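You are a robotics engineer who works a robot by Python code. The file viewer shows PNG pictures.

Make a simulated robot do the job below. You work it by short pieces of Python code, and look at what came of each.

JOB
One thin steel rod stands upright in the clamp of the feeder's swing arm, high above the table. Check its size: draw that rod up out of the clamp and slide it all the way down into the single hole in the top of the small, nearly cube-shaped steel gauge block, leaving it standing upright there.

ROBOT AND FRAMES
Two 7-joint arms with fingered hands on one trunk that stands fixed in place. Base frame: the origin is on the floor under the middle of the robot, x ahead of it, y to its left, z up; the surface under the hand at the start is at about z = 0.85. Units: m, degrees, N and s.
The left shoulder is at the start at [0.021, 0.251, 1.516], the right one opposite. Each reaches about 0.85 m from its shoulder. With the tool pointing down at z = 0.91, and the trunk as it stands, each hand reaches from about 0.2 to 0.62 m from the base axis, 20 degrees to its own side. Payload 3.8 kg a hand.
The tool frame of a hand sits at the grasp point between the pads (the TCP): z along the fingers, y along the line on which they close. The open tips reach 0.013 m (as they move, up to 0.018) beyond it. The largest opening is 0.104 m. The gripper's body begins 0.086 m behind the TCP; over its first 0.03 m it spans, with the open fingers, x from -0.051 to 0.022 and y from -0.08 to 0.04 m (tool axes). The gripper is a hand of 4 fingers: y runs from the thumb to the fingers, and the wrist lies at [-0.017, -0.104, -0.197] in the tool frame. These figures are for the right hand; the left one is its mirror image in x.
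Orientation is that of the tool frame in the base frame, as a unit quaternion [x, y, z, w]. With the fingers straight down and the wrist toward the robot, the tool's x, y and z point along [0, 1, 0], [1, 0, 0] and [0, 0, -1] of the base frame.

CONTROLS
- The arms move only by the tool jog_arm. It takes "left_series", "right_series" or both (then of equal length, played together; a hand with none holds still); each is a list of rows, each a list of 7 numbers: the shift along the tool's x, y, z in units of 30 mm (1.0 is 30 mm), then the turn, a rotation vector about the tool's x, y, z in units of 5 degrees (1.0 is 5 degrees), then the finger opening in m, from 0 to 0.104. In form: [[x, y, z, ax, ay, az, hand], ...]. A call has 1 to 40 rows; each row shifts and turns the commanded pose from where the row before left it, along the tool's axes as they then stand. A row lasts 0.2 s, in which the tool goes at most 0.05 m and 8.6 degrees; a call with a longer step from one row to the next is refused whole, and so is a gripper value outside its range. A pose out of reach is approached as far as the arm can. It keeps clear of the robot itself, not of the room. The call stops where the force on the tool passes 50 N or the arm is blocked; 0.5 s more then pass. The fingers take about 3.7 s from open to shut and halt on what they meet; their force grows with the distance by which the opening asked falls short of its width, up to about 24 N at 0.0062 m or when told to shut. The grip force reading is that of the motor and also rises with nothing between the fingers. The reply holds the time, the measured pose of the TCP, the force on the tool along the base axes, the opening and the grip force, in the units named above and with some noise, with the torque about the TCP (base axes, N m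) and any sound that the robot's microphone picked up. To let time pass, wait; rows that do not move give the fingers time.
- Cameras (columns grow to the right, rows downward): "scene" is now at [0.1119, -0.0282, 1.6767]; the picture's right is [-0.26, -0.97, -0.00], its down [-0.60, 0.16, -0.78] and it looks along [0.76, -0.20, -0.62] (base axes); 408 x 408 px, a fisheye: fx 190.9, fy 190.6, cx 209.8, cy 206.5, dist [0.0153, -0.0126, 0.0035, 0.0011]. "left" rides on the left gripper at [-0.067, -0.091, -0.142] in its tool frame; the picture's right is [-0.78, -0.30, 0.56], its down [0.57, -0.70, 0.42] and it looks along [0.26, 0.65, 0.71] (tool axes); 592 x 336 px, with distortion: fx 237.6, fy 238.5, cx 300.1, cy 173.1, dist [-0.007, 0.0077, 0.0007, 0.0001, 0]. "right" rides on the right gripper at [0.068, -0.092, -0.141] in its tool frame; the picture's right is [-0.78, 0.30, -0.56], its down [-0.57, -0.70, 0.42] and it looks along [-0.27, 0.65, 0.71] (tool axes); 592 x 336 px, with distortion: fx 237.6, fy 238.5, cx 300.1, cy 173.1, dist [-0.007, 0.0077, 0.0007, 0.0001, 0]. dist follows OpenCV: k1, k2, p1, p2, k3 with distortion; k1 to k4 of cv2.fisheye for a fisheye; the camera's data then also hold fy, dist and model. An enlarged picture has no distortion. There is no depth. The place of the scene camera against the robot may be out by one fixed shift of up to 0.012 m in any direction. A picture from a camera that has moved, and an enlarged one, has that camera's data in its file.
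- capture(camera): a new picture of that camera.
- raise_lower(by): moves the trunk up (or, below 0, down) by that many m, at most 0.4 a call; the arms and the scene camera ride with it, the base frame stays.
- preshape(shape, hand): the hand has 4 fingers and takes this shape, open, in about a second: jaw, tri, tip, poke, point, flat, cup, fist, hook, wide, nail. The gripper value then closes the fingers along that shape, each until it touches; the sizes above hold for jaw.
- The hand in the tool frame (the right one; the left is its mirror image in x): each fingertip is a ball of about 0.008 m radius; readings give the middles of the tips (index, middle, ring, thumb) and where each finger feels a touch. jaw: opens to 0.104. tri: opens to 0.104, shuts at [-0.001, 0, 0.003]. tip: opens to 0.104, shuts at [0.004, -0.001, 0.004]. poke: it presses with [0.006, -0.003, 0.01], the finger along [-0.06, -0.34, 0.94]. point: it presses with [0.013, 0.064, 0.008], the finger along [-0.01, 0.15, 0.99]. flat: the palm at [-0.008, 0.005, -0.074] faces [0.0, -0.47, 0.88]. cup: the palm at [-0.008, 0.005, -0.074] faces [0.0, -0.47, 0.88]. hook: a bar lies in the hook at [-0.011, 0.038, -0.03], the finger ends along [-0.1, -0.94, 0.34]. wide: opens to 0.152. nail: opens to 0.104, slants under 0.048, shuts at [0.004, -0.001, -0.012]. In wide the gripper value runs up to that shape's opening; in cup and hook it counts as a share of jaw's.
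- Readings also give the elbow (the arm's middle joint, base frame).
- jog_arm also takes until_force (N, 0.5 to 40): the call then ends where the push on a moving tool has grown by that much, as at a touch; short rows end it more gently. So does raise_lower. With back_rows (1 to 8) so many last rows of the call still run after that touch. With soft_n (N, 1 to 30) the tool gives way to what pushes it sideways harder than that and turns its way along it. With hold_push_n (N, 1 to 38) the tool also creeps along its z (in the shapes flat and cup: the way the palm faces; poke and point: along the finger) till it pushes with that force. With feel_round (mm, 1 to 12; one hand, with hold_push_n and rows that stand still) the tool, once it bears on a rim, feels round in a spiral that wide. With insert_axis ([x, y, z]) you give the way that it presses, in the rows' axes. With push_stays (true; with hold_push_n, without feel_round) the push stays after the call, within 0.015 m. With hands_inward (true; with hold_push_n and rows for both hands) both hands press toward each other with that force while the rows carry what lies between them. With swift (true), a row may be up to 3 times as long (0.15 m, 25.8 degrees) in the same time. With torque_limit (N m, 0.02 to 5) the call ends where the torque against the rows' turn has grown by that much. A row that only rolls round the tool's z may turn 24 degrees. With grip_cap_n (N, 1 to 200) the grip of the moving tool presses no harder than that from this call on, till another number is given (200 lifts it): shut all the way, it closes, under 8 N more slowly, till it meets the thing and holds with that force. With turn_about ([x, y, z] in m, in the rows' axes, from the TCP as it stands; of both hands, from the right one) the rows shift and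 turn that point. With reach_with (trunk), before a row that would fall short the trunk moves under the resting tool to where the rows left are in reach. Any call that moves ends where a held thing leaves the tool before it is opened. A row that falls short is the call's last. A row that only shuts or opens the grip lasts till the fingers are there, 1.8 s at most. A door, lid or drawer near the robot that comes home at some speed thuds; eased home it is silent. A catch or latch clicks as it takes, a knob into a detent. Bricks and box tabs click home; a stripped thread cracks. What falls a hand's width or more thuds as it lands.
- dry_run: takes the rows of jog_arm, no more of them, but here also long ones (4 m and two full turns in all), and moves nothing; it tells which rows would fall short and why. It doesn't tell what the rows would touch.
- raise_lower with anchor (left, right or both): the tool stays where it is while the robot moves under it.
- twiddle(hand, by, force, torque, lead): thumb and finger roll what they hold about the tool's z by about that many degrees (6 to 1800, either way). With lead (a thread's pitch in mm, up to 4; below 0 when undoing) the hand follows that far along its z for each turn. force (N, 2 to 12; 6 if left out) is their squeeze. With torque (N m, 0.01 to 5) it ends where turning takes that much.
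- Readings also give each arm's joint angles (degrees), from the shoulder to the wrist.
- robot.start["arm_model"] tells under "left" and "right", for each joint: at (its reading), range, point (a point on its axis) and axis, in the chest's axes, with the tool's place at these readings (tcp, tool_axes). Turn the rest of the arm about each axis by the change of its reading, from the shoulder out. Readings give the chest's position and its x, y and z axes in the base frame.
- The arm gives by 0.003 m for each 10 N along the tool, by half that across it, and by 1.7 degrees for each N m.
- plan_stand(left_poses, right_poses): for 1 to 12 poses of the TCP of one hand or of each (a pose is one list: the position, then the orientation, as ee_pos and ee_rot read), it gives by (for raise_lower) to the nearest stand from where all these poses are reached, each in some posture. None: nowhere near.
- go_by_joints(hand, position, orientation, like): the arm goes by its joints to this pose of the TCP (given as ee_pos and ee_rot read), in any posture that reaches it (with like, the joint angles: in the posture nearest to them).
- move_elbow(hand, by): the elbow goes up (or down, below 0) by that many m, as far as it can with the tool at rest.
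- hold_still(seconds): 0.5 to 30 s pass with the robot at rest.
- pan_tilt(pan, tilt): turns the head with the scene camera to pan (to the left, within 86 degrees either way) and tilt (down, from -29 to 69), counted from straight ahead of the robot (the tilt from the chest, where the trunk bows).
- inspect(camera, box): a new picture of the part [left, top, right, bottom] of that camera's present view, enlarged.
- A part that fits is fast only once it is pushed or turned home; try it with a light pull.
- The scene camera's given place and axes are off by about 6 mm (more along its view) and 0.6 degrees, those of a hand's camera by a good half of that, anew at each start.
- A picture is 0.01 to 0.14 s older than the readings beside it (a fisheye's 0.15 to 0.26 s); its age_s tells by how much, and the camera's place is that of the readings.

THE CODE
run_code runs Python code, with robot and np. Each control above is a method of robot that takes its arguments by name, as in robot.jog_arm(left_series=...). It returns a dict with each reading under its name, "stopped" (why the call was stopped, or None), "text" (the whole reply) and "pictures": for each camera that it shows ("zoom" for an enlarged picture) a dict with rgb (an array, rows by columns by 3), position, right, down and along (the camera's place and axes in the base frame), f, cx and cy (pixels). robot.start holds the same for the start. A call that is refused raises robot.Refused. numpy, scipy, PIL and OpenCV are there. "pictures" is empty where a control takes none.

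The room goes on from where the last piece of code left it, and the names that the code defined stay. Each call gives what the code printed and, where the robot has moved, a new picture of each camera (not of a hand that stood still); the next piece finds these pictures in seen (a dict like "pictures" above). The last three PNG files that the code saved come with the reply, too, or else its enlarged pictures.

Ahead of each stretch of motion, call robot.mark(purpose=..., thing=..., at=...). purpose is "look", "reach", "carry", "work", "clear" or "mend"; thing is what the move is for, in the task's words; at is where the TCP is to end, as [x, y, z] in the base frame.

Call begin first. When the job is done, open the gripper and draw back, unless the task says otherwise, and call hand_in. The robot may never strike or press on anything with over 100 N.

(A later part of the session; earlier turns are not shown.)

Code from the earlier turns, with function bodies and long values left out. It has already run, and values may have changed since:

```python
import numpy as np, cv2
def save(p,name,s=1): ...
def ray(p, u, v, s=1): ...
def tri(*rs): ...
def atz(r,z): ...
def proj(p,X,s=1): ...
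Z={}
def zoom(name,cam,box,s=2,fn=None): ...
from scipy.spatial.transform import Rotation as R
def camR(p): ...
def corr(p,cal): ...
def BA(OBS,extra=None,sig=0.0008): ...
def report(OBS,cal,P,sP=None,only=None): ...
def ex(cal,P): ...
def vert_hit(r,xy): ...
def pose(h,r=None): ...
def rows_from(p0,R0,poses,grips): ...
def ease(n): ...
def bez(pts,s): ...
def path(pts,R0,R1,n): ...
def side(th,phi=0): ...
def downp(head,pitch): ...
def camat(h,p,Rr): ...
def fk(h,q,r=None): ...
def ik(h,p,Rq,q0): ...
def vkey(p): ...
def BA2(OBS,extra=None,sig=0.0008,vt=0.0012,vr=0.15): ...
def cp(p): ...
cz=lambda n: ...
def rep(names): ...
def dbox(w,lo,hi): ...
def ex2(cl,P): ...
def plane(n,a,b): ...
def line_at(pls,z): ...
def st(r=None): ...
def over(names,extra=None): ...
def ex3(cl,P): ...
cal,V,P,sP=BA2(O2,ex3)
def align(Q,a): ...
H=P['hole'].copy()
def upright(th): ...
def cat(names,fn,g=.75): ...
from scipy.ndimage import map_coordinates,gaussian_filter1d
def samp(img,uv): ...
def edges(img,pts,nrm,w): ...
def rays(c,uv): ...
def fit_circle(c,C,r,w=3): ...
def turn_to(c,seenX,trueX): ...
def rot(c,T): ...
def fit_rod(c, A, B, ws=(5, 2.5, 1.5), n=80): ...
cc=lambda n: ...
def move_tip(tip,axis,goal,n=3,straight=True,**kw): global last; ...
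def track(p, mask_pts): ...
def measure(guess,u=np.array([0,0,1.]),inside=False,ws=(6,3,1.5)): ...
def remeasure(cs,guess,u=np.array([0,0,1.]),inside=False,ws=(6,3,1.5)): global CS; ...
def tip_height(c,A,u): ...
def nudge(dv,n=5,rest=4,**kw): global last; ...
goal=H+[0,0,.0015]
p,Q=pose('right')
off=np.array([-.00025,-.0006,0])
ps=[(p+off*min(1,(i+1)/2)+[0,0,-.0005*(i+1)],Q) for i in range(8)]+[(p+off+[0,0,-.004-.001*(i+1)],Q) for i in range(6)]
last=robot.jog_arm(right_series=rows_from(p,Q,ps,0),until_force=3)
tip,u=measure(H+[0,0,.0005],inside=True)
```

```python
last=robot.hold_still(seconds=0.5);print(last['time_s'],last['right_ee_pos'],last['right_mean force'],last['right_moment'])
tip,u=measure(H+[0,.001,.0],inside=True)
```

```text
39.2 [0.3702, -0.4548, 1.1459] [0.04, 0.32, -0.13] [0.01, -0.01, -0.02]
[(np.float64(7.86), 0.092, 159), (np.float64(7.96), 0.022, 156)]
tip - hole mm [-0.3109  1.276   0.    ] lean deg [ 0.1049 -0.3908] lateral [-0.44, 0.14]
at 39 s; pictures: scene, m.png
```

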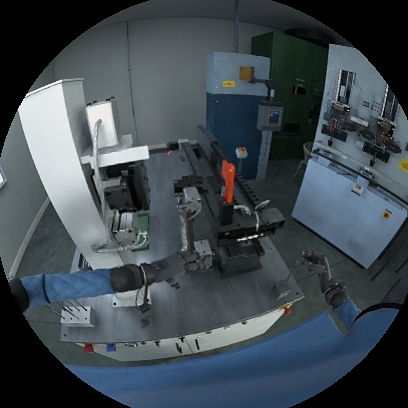

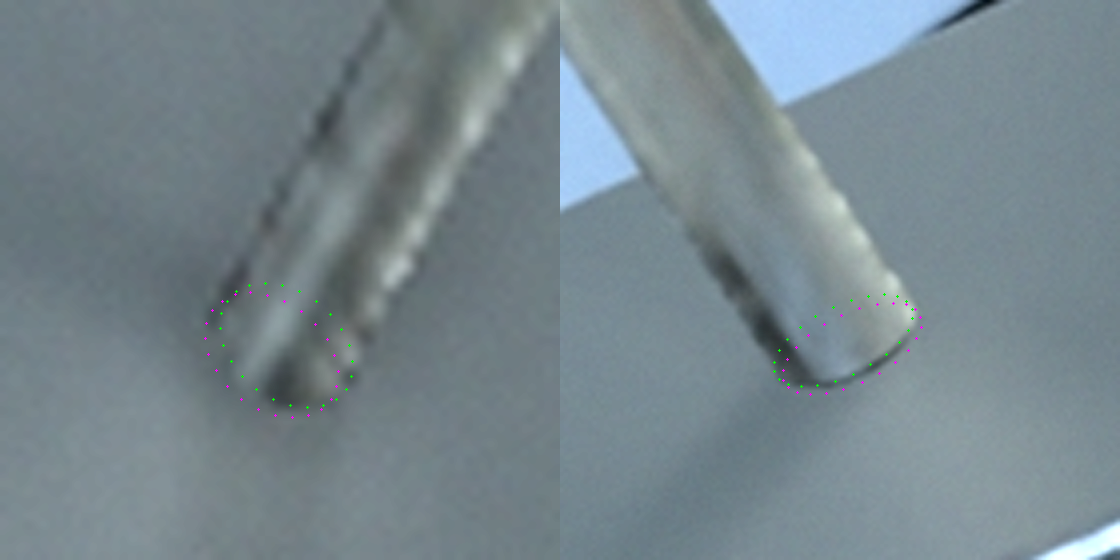

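```python
nudge(np.array([.0004,-.0018,-.0003]),n=5,rest=3)
tip,u=measure(H+[0,.0,.0],inside=True);print(last['right_touch'])
```

```text
40.9 asked [ 0.4 -1.8 -0.3] read [ 0.8 -2.3 -1.4] F [0.2, -0.2, 2.0] [0.06, 0.23, 2.22] M [0.0, 0.01, 0.01] None
[(np.float64(7.84), 0.093, 160), (np.float64(7.99), 0.023, 155)]
tip - hole mm [-0.2681  1.0408  0.    ] lean deg [ 0.1945 -0.6268] lateral [-0.35, 0.12]
[[0.0074, 0.0025, 0.0041], [-0.0109, 0.0015, 0.0033], [-0.0283, -0.0009, 0.0016], [0.0002, -0.0065, 0.0023]]
at 41 s; pictures: scene, m.png
```

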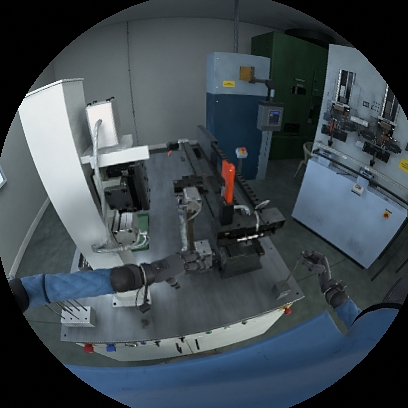

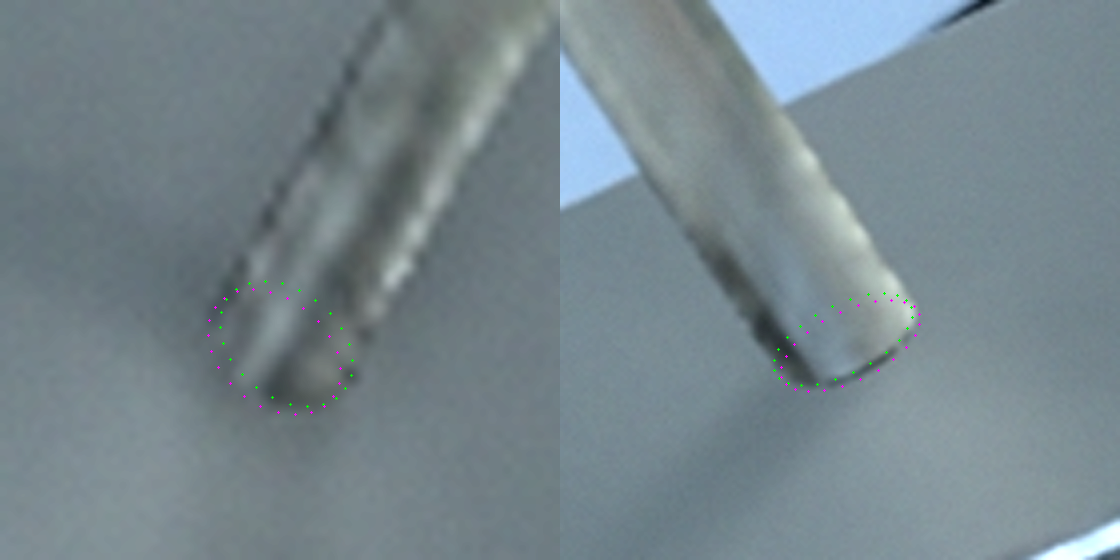

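```python
def urge(dirxy,deg,dv,n=6,rest=3,**kw):
    global last
    p,Q=pose('right');d=np.r_[dirxy,0.];d/=np.linalg.norm(d);Tn=R.from_rotvec(np.cross([0,0,-1.],d)*np.radians(deg))
    rr=rows_from(p,Q,path([p,p+dv],Q,Tn*Q,n),0)+[[0.]*7]*rest
    last=robot.jog_arm(right_series=rr,**kw);p3,Q3=pose('right')
    print(last['time_s'],'read',(p3-p)*1000,np.degrees((Q3*Q.inv()).as_rotvec()),'F',last.get('right_mean force'),'M',last['right_moment'],last['stopped'])
p_free,Q_free=pose('right')
urge([.25,-1],1.5,np.array([0,0,.0005]))
tip,u=measure(H+[0,.0,.0],inside=True);print(last['right_touch'],last['right_fingertips'])
```

```text
42.8 read [ 1.2 -0.4  0.2] [-1.1925 -0.5192  0.0187] F [-0.34, -0.15, -1.05] M [-0.04, -0.01, 0.02] None
[(np.float64(7.83), 0.081, 159), (np.float64(7.89), 0.022, 157)]
tip - hole mm [ 2.0145 -4.2509  0.    ] lean deg [-0.2172  0.5728] lateral [0.68, -1.42]
[[0.008, 0.0023, 0.0043], [-0.0112, 0.0012, 0.0023], [-0.0287, -0.0011, 0.0019], [-0.001, -0.0051, 0.0032]] [[0.0074, 0.0076, 0.0038], [-0.0106, 0.0057, 0.0025], [-0.0294, 0.0056, 0.0014], [0.0001, -0.0113, 0.0036]]
at 43 s; pictures: scene, m.png
```

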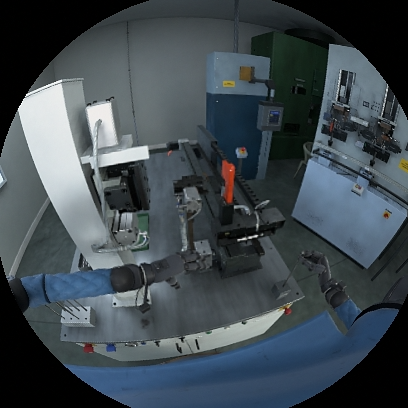

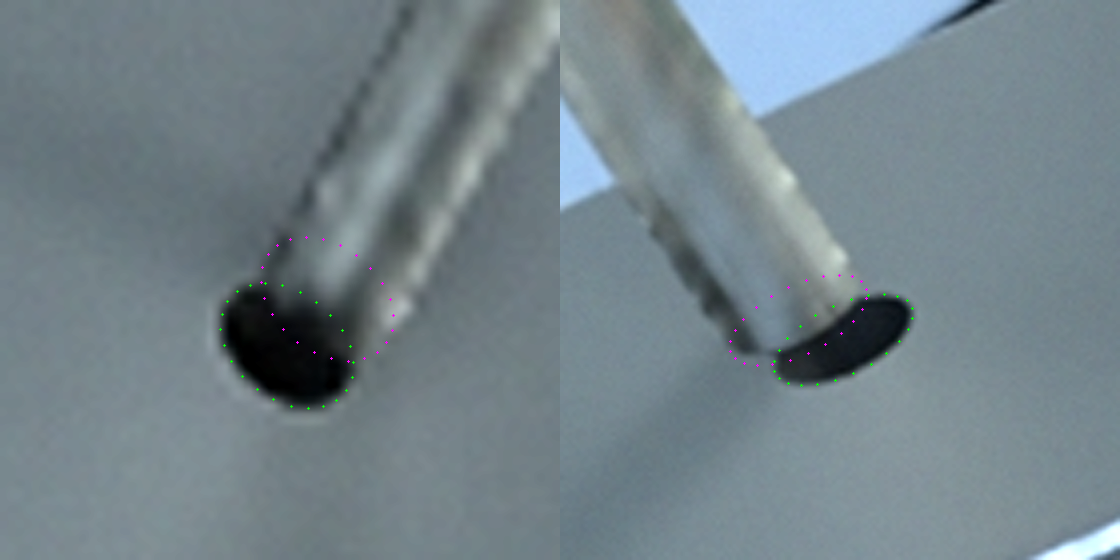

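```python
last=robot.hold_still(seconds=0.8);print(last['right_ee_pos'],last['right_mean force'])
tip,u=measure(H+[.002,-.004,.0007])
if 0.002<np.linalg.norm((tip-H)[:2])<0.007:
    goal=np.r_[H[:2],tip[2]];move_tip(tip,u,goal,8)
    last=robot.hold_still(seconds=1.0);print(last['right_ee_pos'],last['right_mean force'])
    tip,u=measure(H+[0,0,.0007])
```

```text
[0.3722, -0.4575, 1.1447] [0.28, -0.12, -1.0]
[(np.float64(7.89), 0.08, 160), (np.float64(11.22), 0.107, 110)]
heights [(np.float64(0.5), np.float64(0.87)), (np.float64(1.8), np.float64(1.49))]
tip - hole mm [ 2.2523 -4.3852  1.7929] lean deg [-3.5068  5.4896] lateral [0.56, -1.85]
asked [ 11.4786 -17.1095  -1.5615] read [  9.8 -15.4   0.4] rot err [-0.4569 -0.0385  0.0462] F [-0.8, 0.8, -1.9] None
[0.3819, -0.4728, 1.1452] [0.02, 0.17, -0.76]
[(np.float64(6.4), 0.174, 122), (np.float64(7.53), 0.107, 126)]
heights [(np.float64(2.9), np.float64(0.09)), (np.float64(4.5), np.float64(0.53))]
tip - hole mm [-2.4487  2.6914  4.4943] lean deg [-1.1481  2.9166] lateral [0.55, 2.04]
at 46 s; pictures: scene, right, m.png
```

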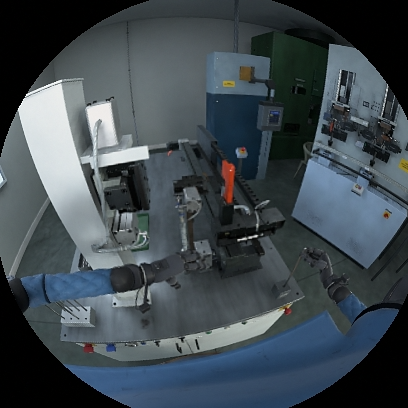

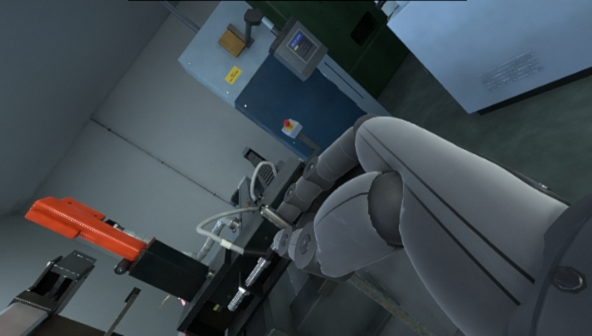

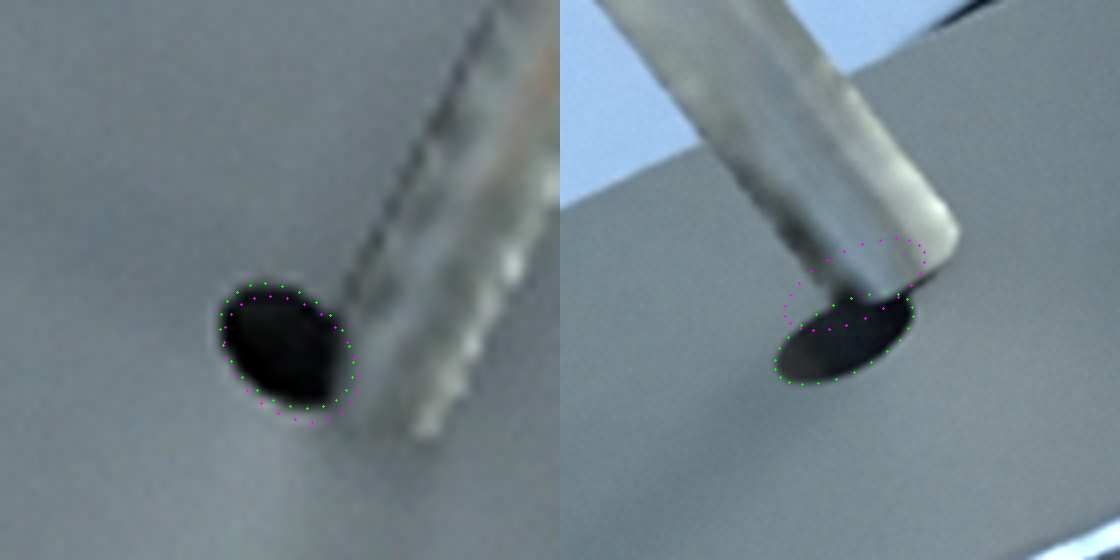

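```python
def coarse(c,A,B,rng=.014):
    o=c['position'];m=np.cross(A-o,B-o);m/=np.linalg.norm(m);s=np.linspace(0,1,50);X=A+np.outer(s,B-A)
    t=np.arange(-rng-.005,rng+.005,.0002);uv=proj(c,(X[:,None]+m*t[None,:,None]).reshape(-1,3)).reshape(len(s),len(t),2)
    g=np.minimum(np.linalg.norm(gaussian_filter1d(samp(c['rgb'],uv),1.5,axis=1,order=1),axis=2),3.)
    sc=np.sqrt(g[:,:-40]*g[:,40:]);tt=t[20:-20];N=len(tt);best=(0,0,0)
    for i in range(N):
        idx=np.rint(i+np.outer(np.arange(N)-i,s)).astype(int);v=sc[np.arange(len(s))[None],idx].mean(1);j=v.argmax()
        if v[j]>best[0]:best=(v[j],i,j)
    return A+m*tt[best[1]],B+m*tt[best[2]]
tip_t=np.array([-0.2266,-0.0169,0.0024]);top_t=np.array([0.0238,0.0011,0.0016])
def remeasure(cs,guess=None,u=None,inside=False,ws=None):
    global CS,GOOD;CS=cs
    p,Q=pose('right');u=Q.apply(top_t-tip_t);u/=np.linalg.norm(u);g=p+Q.apply(tip_t)
    z0=guess[2] if guess is not None else max(g[2],H[2]);g=g+u*(z0-g[2])/u[2]
    fs=[fit_rod(c,*coarse(c,g+u*.008,g+u*l),(2.5,1.5,1.5)) for c,l in zip(cs,(.12,.04))]
    GOOD=all(7.7<f[1]<8.15 and f[2]<.13 for f in fs);print([tuple(map(float,f[1:])) for f in fs],'GOOD' if GOOD else 'BAD FIT')
    pl_=[f[0] for f in fs];A=line_at(pl_,z0)[0];u=line_at(pl_,z0+.1)[0]-A;u/=np.linalg.norm(u)
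    if not inside:
        hs=[tip_height(c,A,u) for c in cs];print('heights',[(round(float(A[2]+h-H[2])*1000,2),round(float(g_),2)) for h,g_ in hs]);A=A+u*hs[1][0]
    print('tip - hole mm',(A-H)*1000,'lean deg',np.degrees(u[:2]),'| by joints',(p+Q.apply(tip_t)-H)*1000,'axis in tool',Q.inv().apply(u))
    out=[]
    for c,hw in zip(cs,(35,70)):
        uv=proj(c,H)[0].astype(int);k=560/(2*hw);x0,y0=uv[0]-hw,uv[1]-int(hw*1.2)
        im=cv2.resize(c['rgb'][y0:y0+2*hw,x0:x0+2*hw],(560,560),interpolation=cv2.INTER_CUBIC);im=np.clip(im*2.,0,255).astype(np.uint8)
        an=np.linspace(0,6.283,25);e=np.stack([np.cos(an),np.sin(an),0*an],1)*.004
        for C,col in((H,(0,255,0)),(A,(255,0,255))):
            for q in proj(c,C+e): cv2.circle(im,(int(round((q[0]-x0+.5)*k-.5)),int(round((q[1]-y0+.5)*k-.5))),1,col,-1)
        out.append(im)
    save(np.hstack(out),'m.png');return A,u
tip,u=measure(H+[0,0,.001]);st()
zoom('r19','right',[230,160,480,336]);cat(['r19'],'v')
```

```text
[(7.95, 0.083, 160.0), (8.01, 0.017, 149.0)] GOOD
heights [(4.5, 0.26), (1.2, 4.69)]
tip - hole mm [-3.9757 -3.4801  1.1991] lean deg [ 3.9407 -3.8298] | by joints [ 0.1459 -5.4812  0.7553] axis in tool [0.9964 0.0851 0.006 ]
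time_s: 46.3
right_ee_pos: [0.3819, -0.4728, 1.1452]
right_ee_rot: [0.667, 0.239, 0.662, -0.245]
right_contact_force: [-0.6, -0.3, -0.8]
right_mean force: [0.02, 0.17, -0.76]
right_moment: [0.01, -0.01, 0.0]
right_gripper_width: 0.0016
right_grasp_force: 16.1
right_shape: jaw
right_fingertips: [[0.0074, 0.0076, 0.0038], [-0.0106, 0.0057, 0.0025], [-0.0298, 0.0043, 0.0], [0.0001, -0.0113, 0.0036]]
right_touch: [[0.0078, 0.0028, 0.004], [-0.0111, 0.0006, 0.0029], [-0.029, -0.001, 0.0013], [-0.0008, -0.0053, 0.0028]]
right_joint angles: [-30.6, 35.8, 11.7, 87.0, 8.2, 29.4, 119.9]
right_elbow: [-0.0855, -0.4449, 1.2816] 
stopped: None
at 46 s; pictures: m.png, r19.png, vr19.png
```

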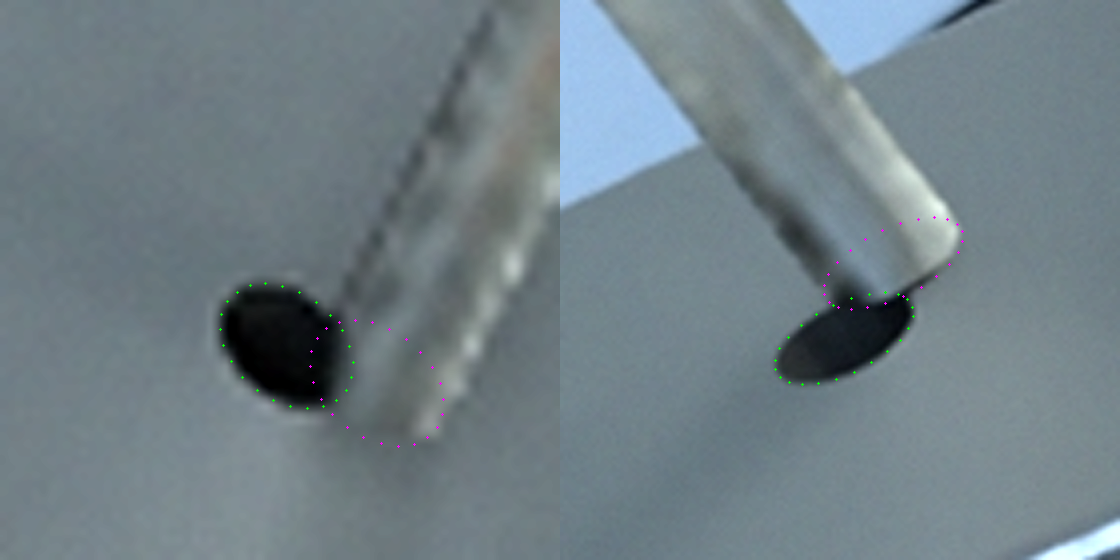

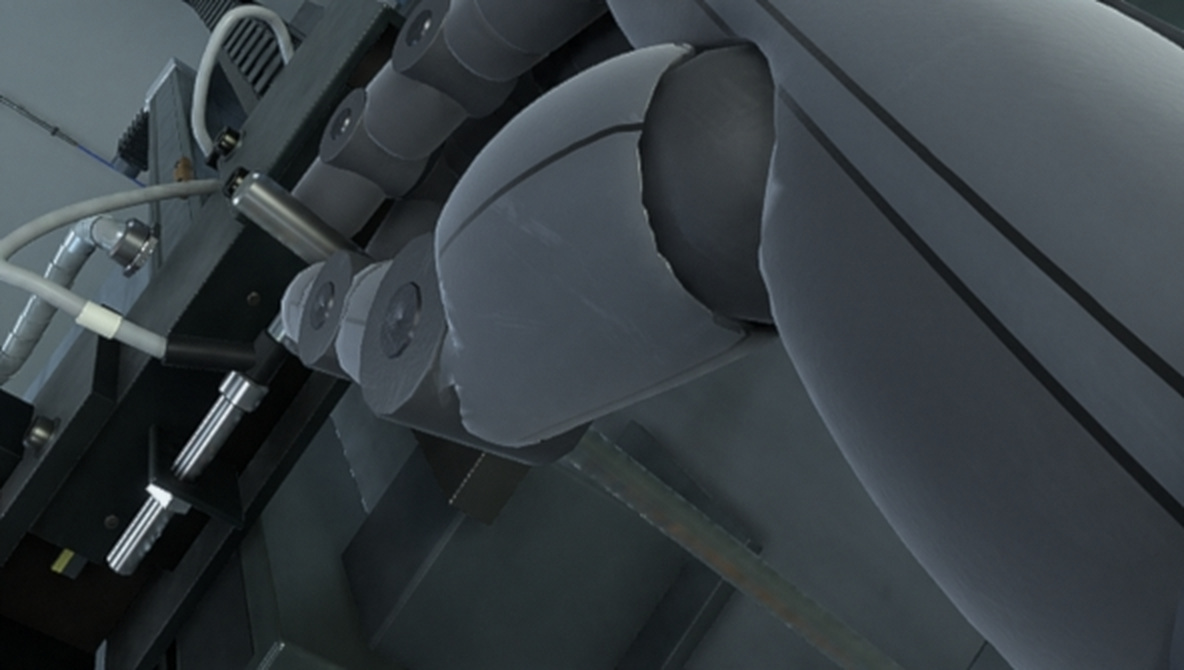

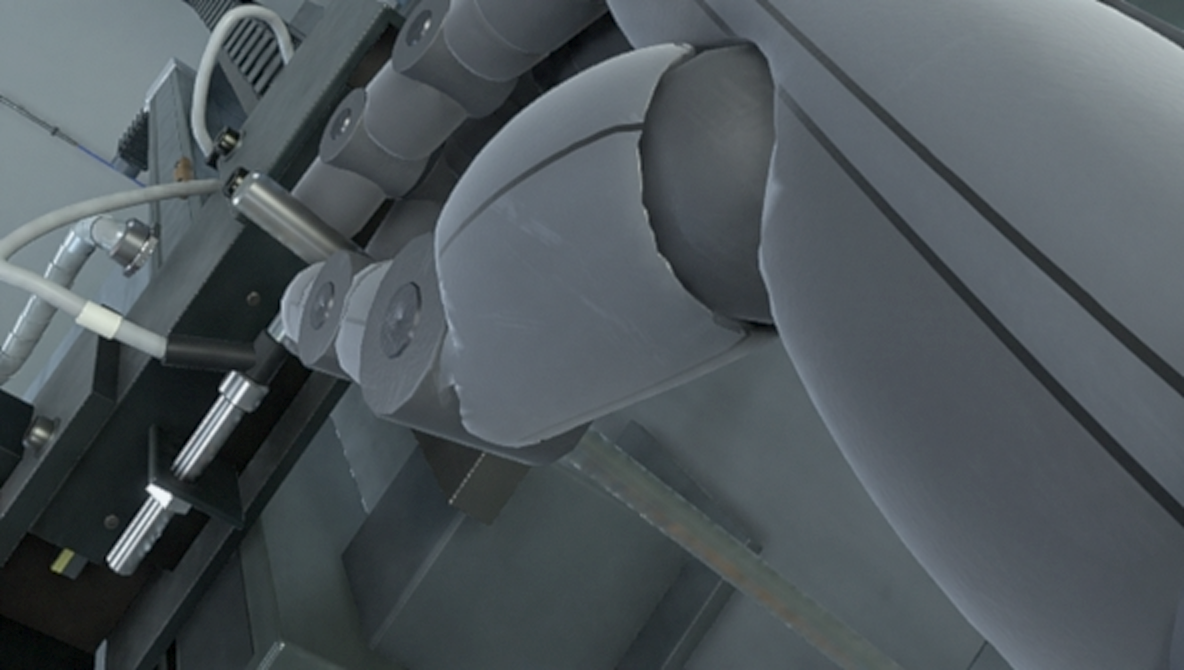

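```python
robot.mark(purpose='mend',thing='thin steel rod (set it upright again over the gauge hole)',at=[0.370,-0.454,1.147])
move_tip(tip,u,H+[0,0,.0018],8)
last=robot.hold_still(seconds=1.2);print(last['right_ee_pos'],last['right_mean force'])
tip,u=measure(H+[0,0,.0018])
```

```text
asked [-11.6197  18.6366   1.7983] read [-11.3  16.3   0.3] rot err [0.6429 0.3669 0.0707] F [0.3, 0.5, -0.7] None
[0.3704, -0.4567, 1.1456] [0.1, 0.2, -0.69]
[(7.87, 0.081, 159.0), (8.04, 0.021, 160.0)] GOOD
heights [(2.9, 0.35), (2.3, 4.34)]
tip - hole mm [5.2985 1.3887 2.2999] lean deg [-1.1415 -0.747 ] | by joints [ 2.9349 -3.3075  0.3612] axis in tool [ 0.9971  0.0742 -0.0186]
at 49 s; pictures: scene, right, m.png
```

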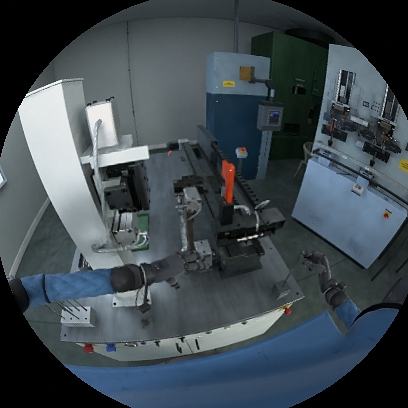

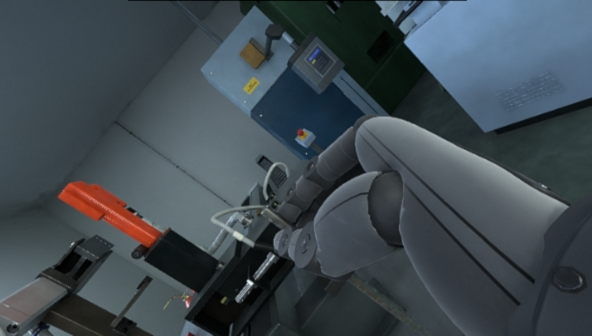

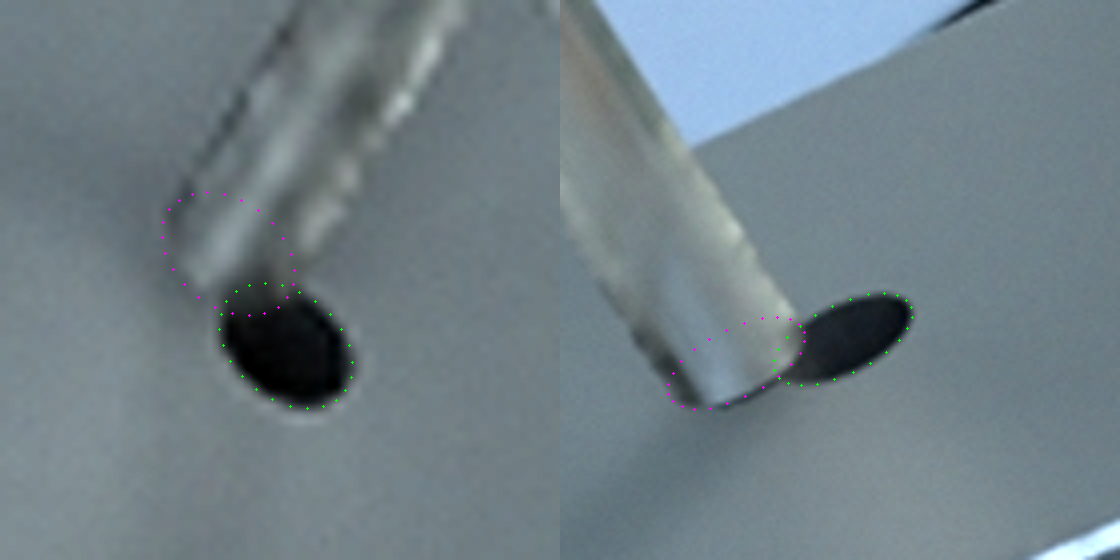

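```python
nudge(H+[0,0,.0013]-tip,n=6,rest=0)
last=robot.hold_still(seconds=1.2);print(last['right_ee_pos'],last['right_mean force'],last['right_joint angles'])
tip,u=measure(H+[0,0,.0013])
```

```text
50.7 asked [-5.2985 -1.3887 -0.9999] read [-4.1  0.2 -0.9] F [-0.3, 0.2, -0.1] None M [-0.01, 0.01, -0.04] None
[0.3662, -0.4564, 1.1445] [0.1, -0.34, -0.29] [-31.8, 31.6, 13.1, 88.1, 6.5, 33.2, 114.6]
[(7.87, 0.085, 159.0), (8.03, 0.018, 159.0)] GOOD
heights [(1.4, 0.42), (0.7, 3.9)]
tip - hole mm [0.8792 1.0493 0.7002] lean deg [-1.398  -0.4776] | by joints [-0.7391 -3.5108 -0.7345] axis in tool [ 0.9973  0.0709 -0.0187]
at 52 s; pictures: scene, right, m.png
```

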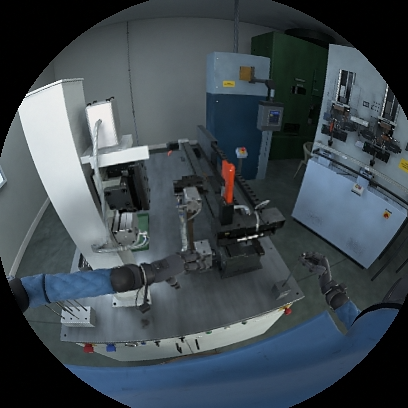

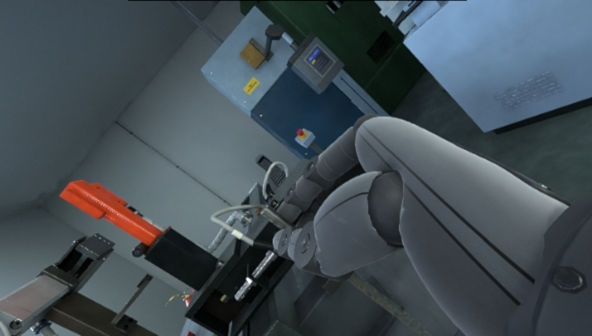

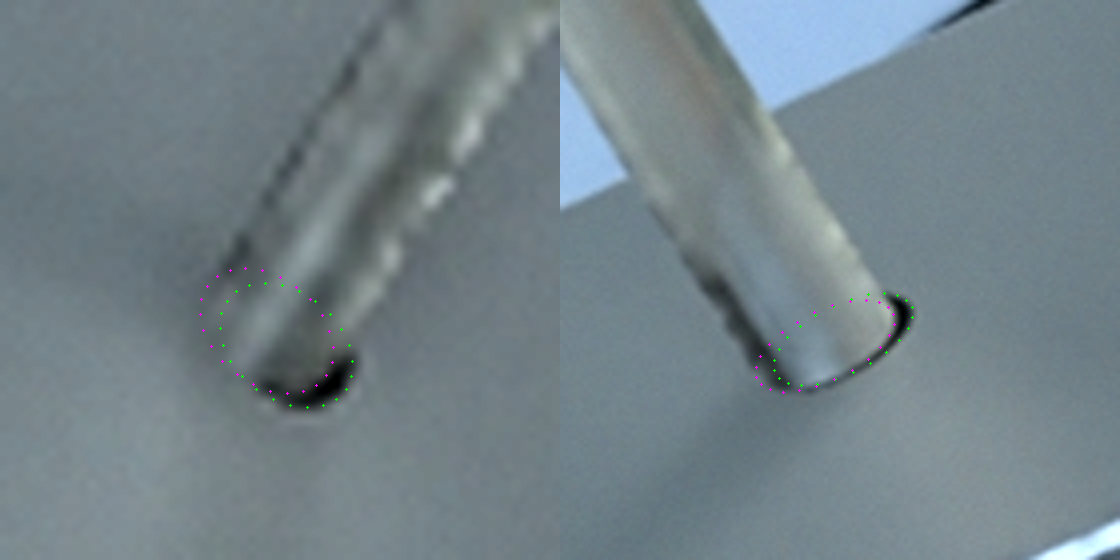

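```python
robot.mark(purpose='work',thing='thin steel rod (slide it down into the gauge hole)',at=[0.370,-0.454,1.09])
nudge(np.array([-.0011,-.0013,-.0001]),n=5,rest=0)
last=robot.hold_still(seconds=0.8);print(last['right_ee_pos'],last['right_mean force'],last['right_joint angles'])
tip,u=measure(H+[0,0,.0005])
```

```text
53.0 asked [-1.1 -1.3 -0.1] read [ 0.3 -1.3  0.6] F [0.1, 0.1, -0.4] None M [-0.01, 0.0, 0.0] None
[0.3665, -0.4577, 1.1452] [-0.16, -0.57, -0.94] [-32.0, 31.8, 13.2, 88.0, 6.6, 33.3, 114.8]
[(7.95, 0.082, 160.0), (8.05, 0.02, 152.0)] GOOD
heights [(2.9, 0.29), (0.9, 4.34)]
tip - hole mm [-4.237   0.6826  0.9   ] lean deg [-0.2436 -0.8347] | by joints [-0.4391 -4.8108 -0.0345] axis in tool [ 0.996   0.0886 -0.0073]
at 54 s; pictures: scene, m.png
```

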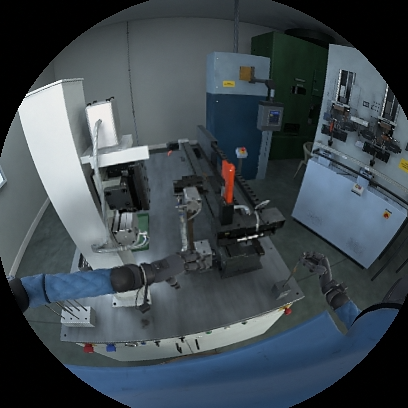

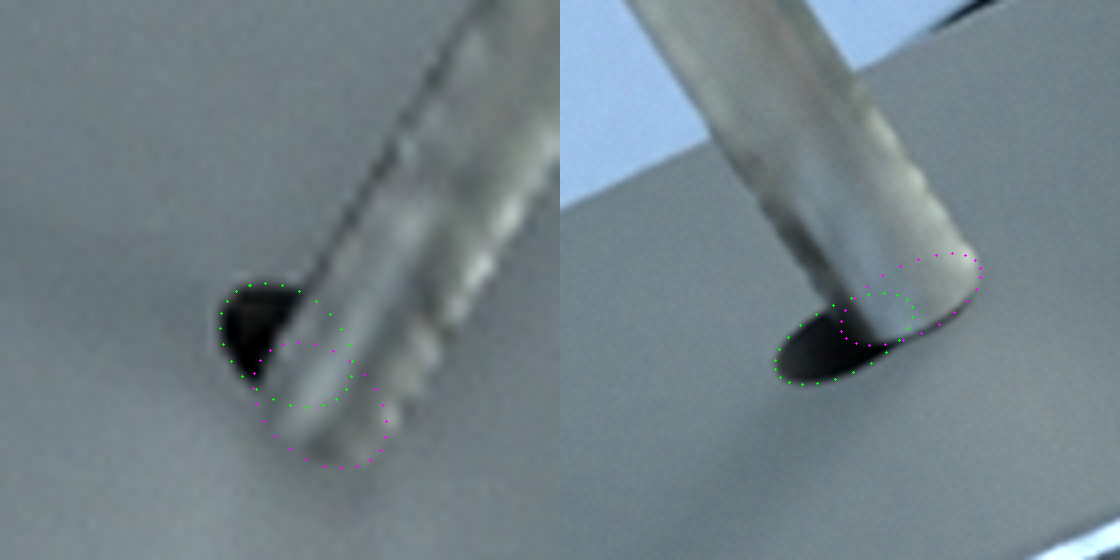

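```python
last=robot.hold_still(seconds=0.5);print(last['right_ee_pos'],last['right_ee_rot'],last['right_mean force'],last['right_fingertips'])
tip,u=measure(H+[0,0,.0005])
RB=[230,160,480,336]
Z['r20']=robot.inspect(camera='right',box=RB)['pictures']['zoom'];Z['r20']['cam']='right'
p,Q=pose('right');c=corr(Z['r20'],cal)
CT={'position':Q.inv().apply(c['position']-p),**{k:Q.inv().apply(c[k]) for k in('right','down','along')}}
def inhand(pic):
    c=dict(pic);c.update(CT);a=(top_t-tip_t)/.251
    f=fit_rod(c,*coarse(c,tip_t+a*.145,tip_t+a*.045,.006),(2.5,1.5,1.5));o,m=f[0]
    return m.round(2),[round(float((o-X)@m*1000),2) for X in(tip_t+a*.14,tip_t+a*.05,tip_t)],f[1:]
for n in('r16','r18','r19','r20'):print(n,inhand(Z[n]))
```

```text
[0.3665, -0.4577, 1.1452] [0.652, 0.268, 0.675, -0.216] [0.01, -0.24, -1.32] [[0.0066, 0.0071, 0.0044], [-0.0106, 0.0057, 0.0025], [-0.0296, 0.0041, 0.0003], [0.0001, -0.0113, 0.0036]]
[(7.94, 0.102, 160.0), (8.06, 0.021, 152.0)] GOOD
heights [(2.9, 0.29), (0.9, 4.71)]
tip - hole mm [-4.2102  0.6554  0.9   ] lean deg [-0.2415 -0.8384] | by joints [-0.4391 -4.8108 -0.0345] axis in tool [ 0.996   0.0886 -0.0073]
r16 (array([ 0.07, -0.85,  0.52]), [1.62, 2.68, 3.26], (np.float64(7.83), 0.09, 124))
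r18 (array([ 0.08, -0.85,  0.52]), [2.26, 3.9, 4.81], (np.float64(8.16), 0.09, 120))
r19 (array([ 0.08, -0.85,  0.52]), [2.73, 4.31, 5.18], (np.float64(8.34), 0.048, 119))
r20 (array([ 0.1 , -0.85,  0.52]), [3.75, 6.71, 8.35], (np.float64(8.31), 0.085, 111))
at 54 s; pictures: scene, m.png
```

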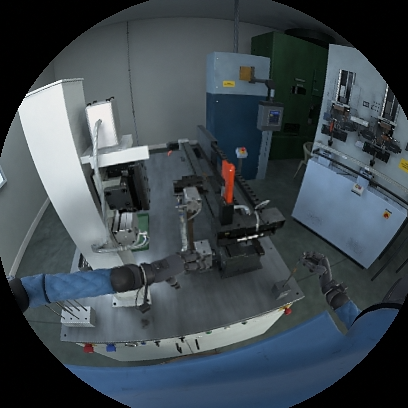

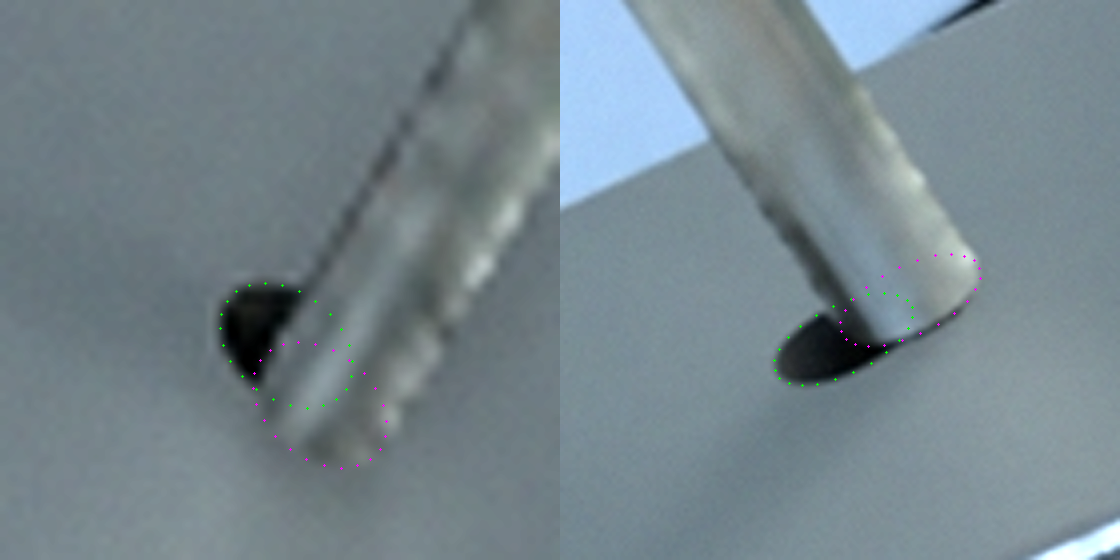

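```python
p,Q=pose('right');dv=H+[0.0002,-0.0003,0]-tip;dv[2]=.0008
last=robot.jog_arm(right_series=rows_from(p,Q,path([p,p+[0,0,.0012],p+dv],Q,Q,6),0));print(dv*1000,(pose('right')[0]-p)*1000)
last=robot.hold_still(seconds=1.0);print(last['right_ee_pos'],last['right_mean force'],last['right_joint angles'],last['right_fingertips'])
tip,u=measure(H+[0,0,.0015])
```

```text
[ 4.4102 -0.9554  0.8   ] [ 1.4 -2.   2. ]
[0.3679, -0.4596, 1.1472] [-0.24, -0.21, -1.0] [-31.5, 32.1, 13.1, 87.9, 6.8, 33.0, 114.9] [[0.0075, 0.0079, 0.0045], [-0.0106, 0.0057, 0.0025], [-0.0296, 0.0041, 0.0003], [0.0001, -0.0113, 0.0036]]
[(7.93, 0.082, 160.0), (8.0, 0.019, 145.0)] GOOD
heights [(4.3, 0.12), (2.1, 4.0)]
tip - hole mm [-5.8763 -3.5136  2.0999] lean deg [ 1.194  -0.1379] | by joints [ 0.9609 -6.7108  1.9655] axis in tool [0.9952 0.0954 0.0197]
at 57 s; pictures: scene, right, m.png
```

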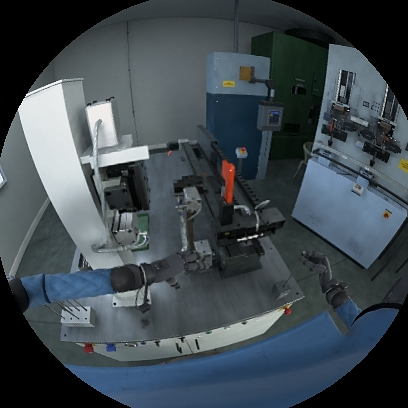

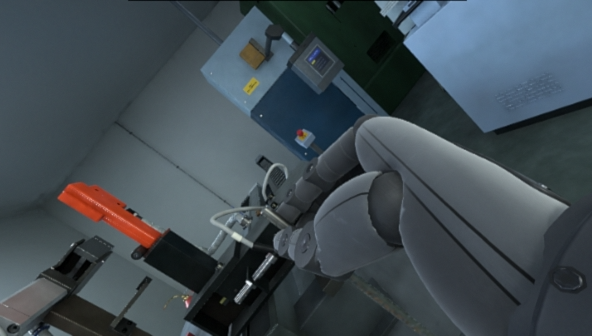

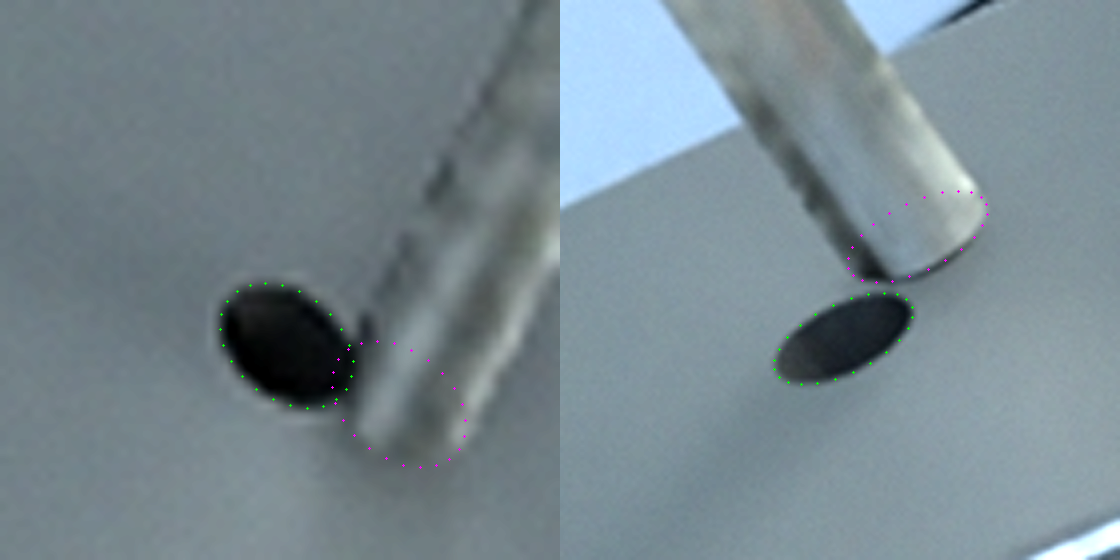

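```python
def rz(n):
    Z[n]=robot.inspect(camera='right',box=RB)['pictures']['zoom'];Z[n]['cam']='right';return Z[n]
rz('r21');print(inhand(Z['r21']))
def flow(a,b):
    ga,gb=[cv2.cvtColor(Z[n]['rgb'],cv2.COLOR_RGB2GRAY) for n in(a,b)]
    ga,gb=[np.clip(g*(100./g.mean()),0,255).astype(np.uint8) for g in(ga,gb)]
    f=cv2.goodFeaturesToTrack(ga,60,.02,12);g,ok,_=cv2.calcOpticalFlowPyrLK(ga,gb,f,None,winSize=(15,15))
    im=cv2.resize(np.clip(Z[b]['rgb']*1.8,0,255).astype(np.uint8),None,fx=2,fy=2,interpolation=cv2.INTER_CUBIC)
    for x,y in zip(f[:,0],g[:,0]): cv2.arrowedLine(im,tuple((x*2).astype(int).tolist()),tuple(((x+(y-x)*10)*2).astype(int).tolist()),(0,255,0),1)
    return im,f[:,0],g[:,0]
im,f,g=flow('r20','r21');save(im,'f.png')
for X in(P['k3'],P['k2'],P['k1']):
    a,b=proj(corr(Z['r20'],cal),X)[0],proj(corr(Z['r21'],cal),X)[0];i=np.linalg.norm(f-a,axis=1).argmin();print(a,'pred',b-a,'seen',f[i],g[i]-f[i])
zoom('l21','left',[345,40,400,90]);zoom('s21','scene',[295,240,330,275]);cat(['l21','s21'],'v');save(im,'f.png')
```

```text
(array([ 0.08, -0.85,  0.52]), [2.9, 4.8, 5.86], (np.float64(8.34), 0.087, 117))
[138.3302  81.9582] pred [-0.792   2.6974] seen [144.  84.] [0.5977 2.5198]
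[133.1079  65.4058] pred [-0.6294  2.2243] seen [133.  65.] [0.5316 2.1422]
[ 36.9181 196.3081] pred [-1.4991  3.4607] seen [ 35. 197.] [-0.2129  3.4385]
at 57 s; pictures: vl21.png, vs21.png, f.png
```

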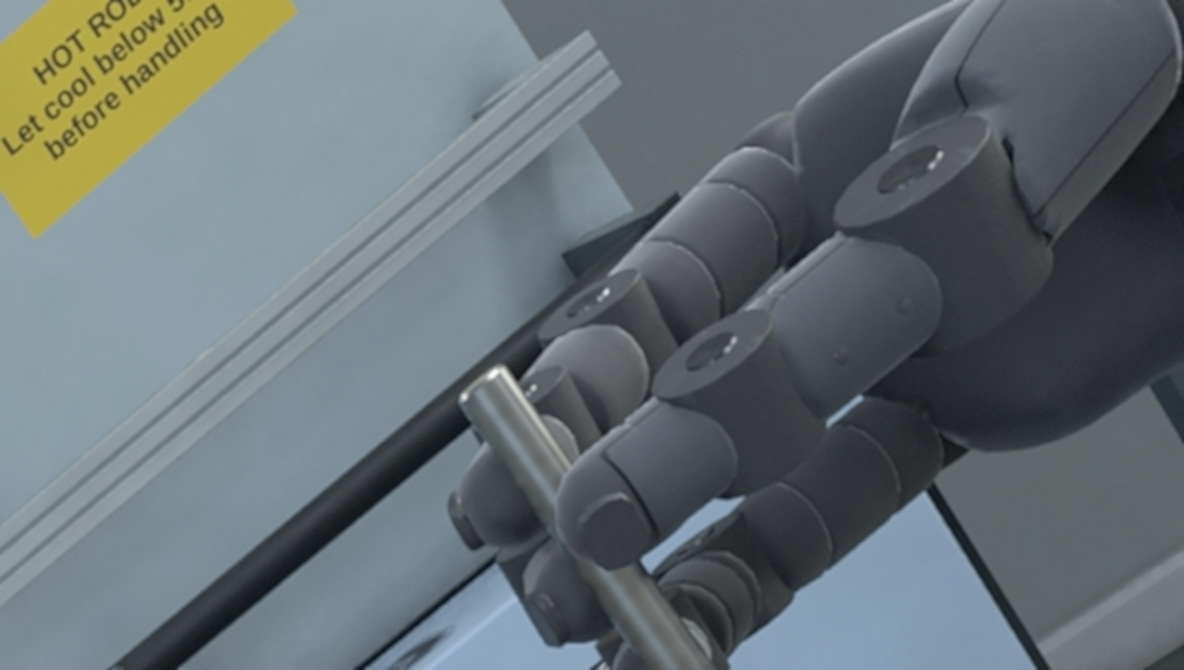

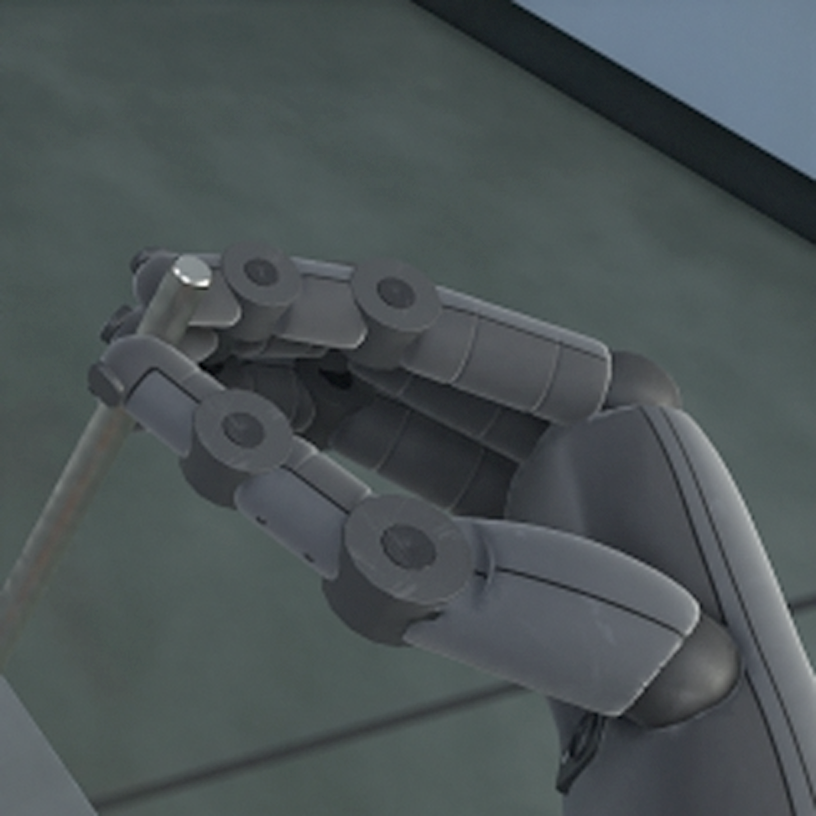

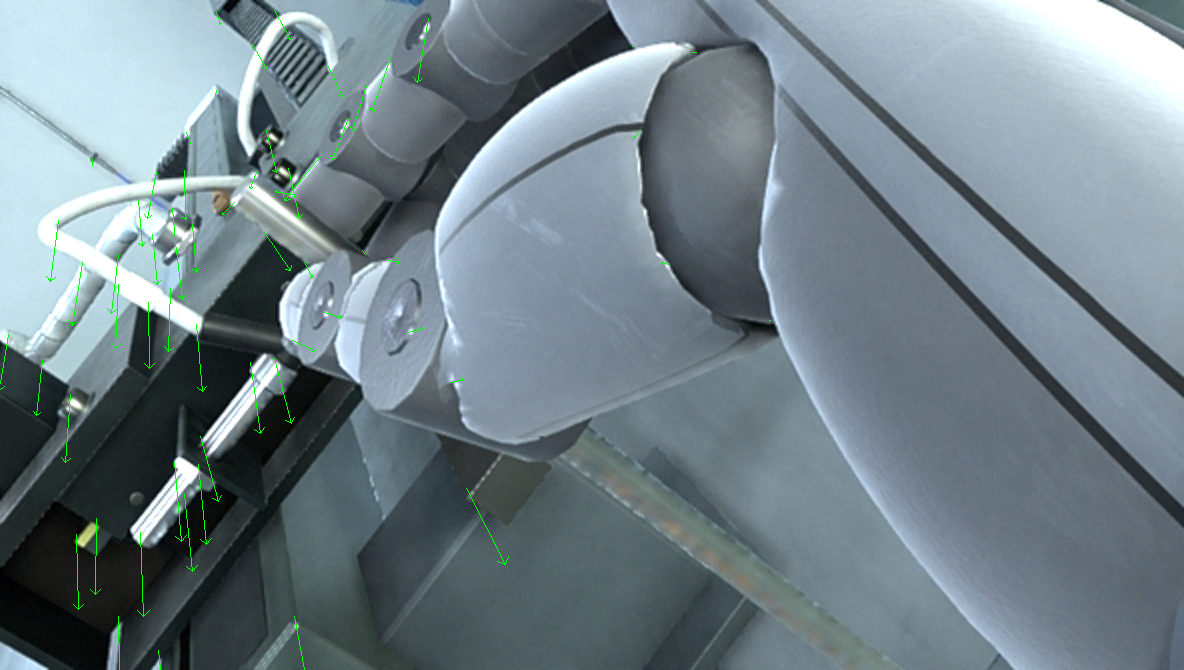

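```python
p,Q=pose('right');dv=H+[0.0004,-0.0005,0]-tip;dv[2]=0
last=robot.jog_arm(right_series=rows_from(p,Q,path([p,p+dv],Q,Q,5),0));print(dv*1000,(pose('right')[0]-p)*1000)
last=robot.hold_still(seconds=0.6);print(last['right_ee_pos'],last['right_mean force'],last['right_fingertips'])
tip,u=measure(H+[0,0,.002])
def push(dv=np.zeros(3),Tn=None,n=3,rest=2,f=1.0):
    global last
    p,Q=pose('right');Q2=Q if Tn is None else Tn*Q
    rr=rows_from(p,Q,path([p,p+dv],Q,Q2,n),0)+[[0.]*7]*rest
    last=robot.jog_arm(right_series=rr,hold_push_n=f,insert_axis=[float(a) for a in Q.inv().apply([0,0,-1.])])
    st();print('read',(pose('right')[0]-p)*1000)
if GOOD and np.linalg.norm((tip-H)[:2])<.003:
    push();tip,u=measure(H+[0,0,.0003],inside=True)
```

```text
[6.2763 3.0136 0.    ] [ 7.   2.7 -1.3]
[0.3751, -0.4564, 1.1464] [0.1, -0.09, -0.61] [[0.0076, 0.007, 0.0041], [-0.0106, 0.0057, 0.0025], [-0.0301, 0.0057, -0.0003], [0.0001, -0.0113, 0.0036]]
[(7.88, 0.083, 159.0), (8.05, 0.021, 160.0)] GOOD
heights [(-0.4, -0.0), (5.1, 5.43)]
tip - hole mm [3.02   7.0564 5.0971] lean deg [ 0.6209 -2.4072] | by joints [ 7.6349 -3.0075  1.1612] axis in tool [ 0.9932  0.116  -0.0137]
at 59 s; pictures: scene, right, m.png
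```

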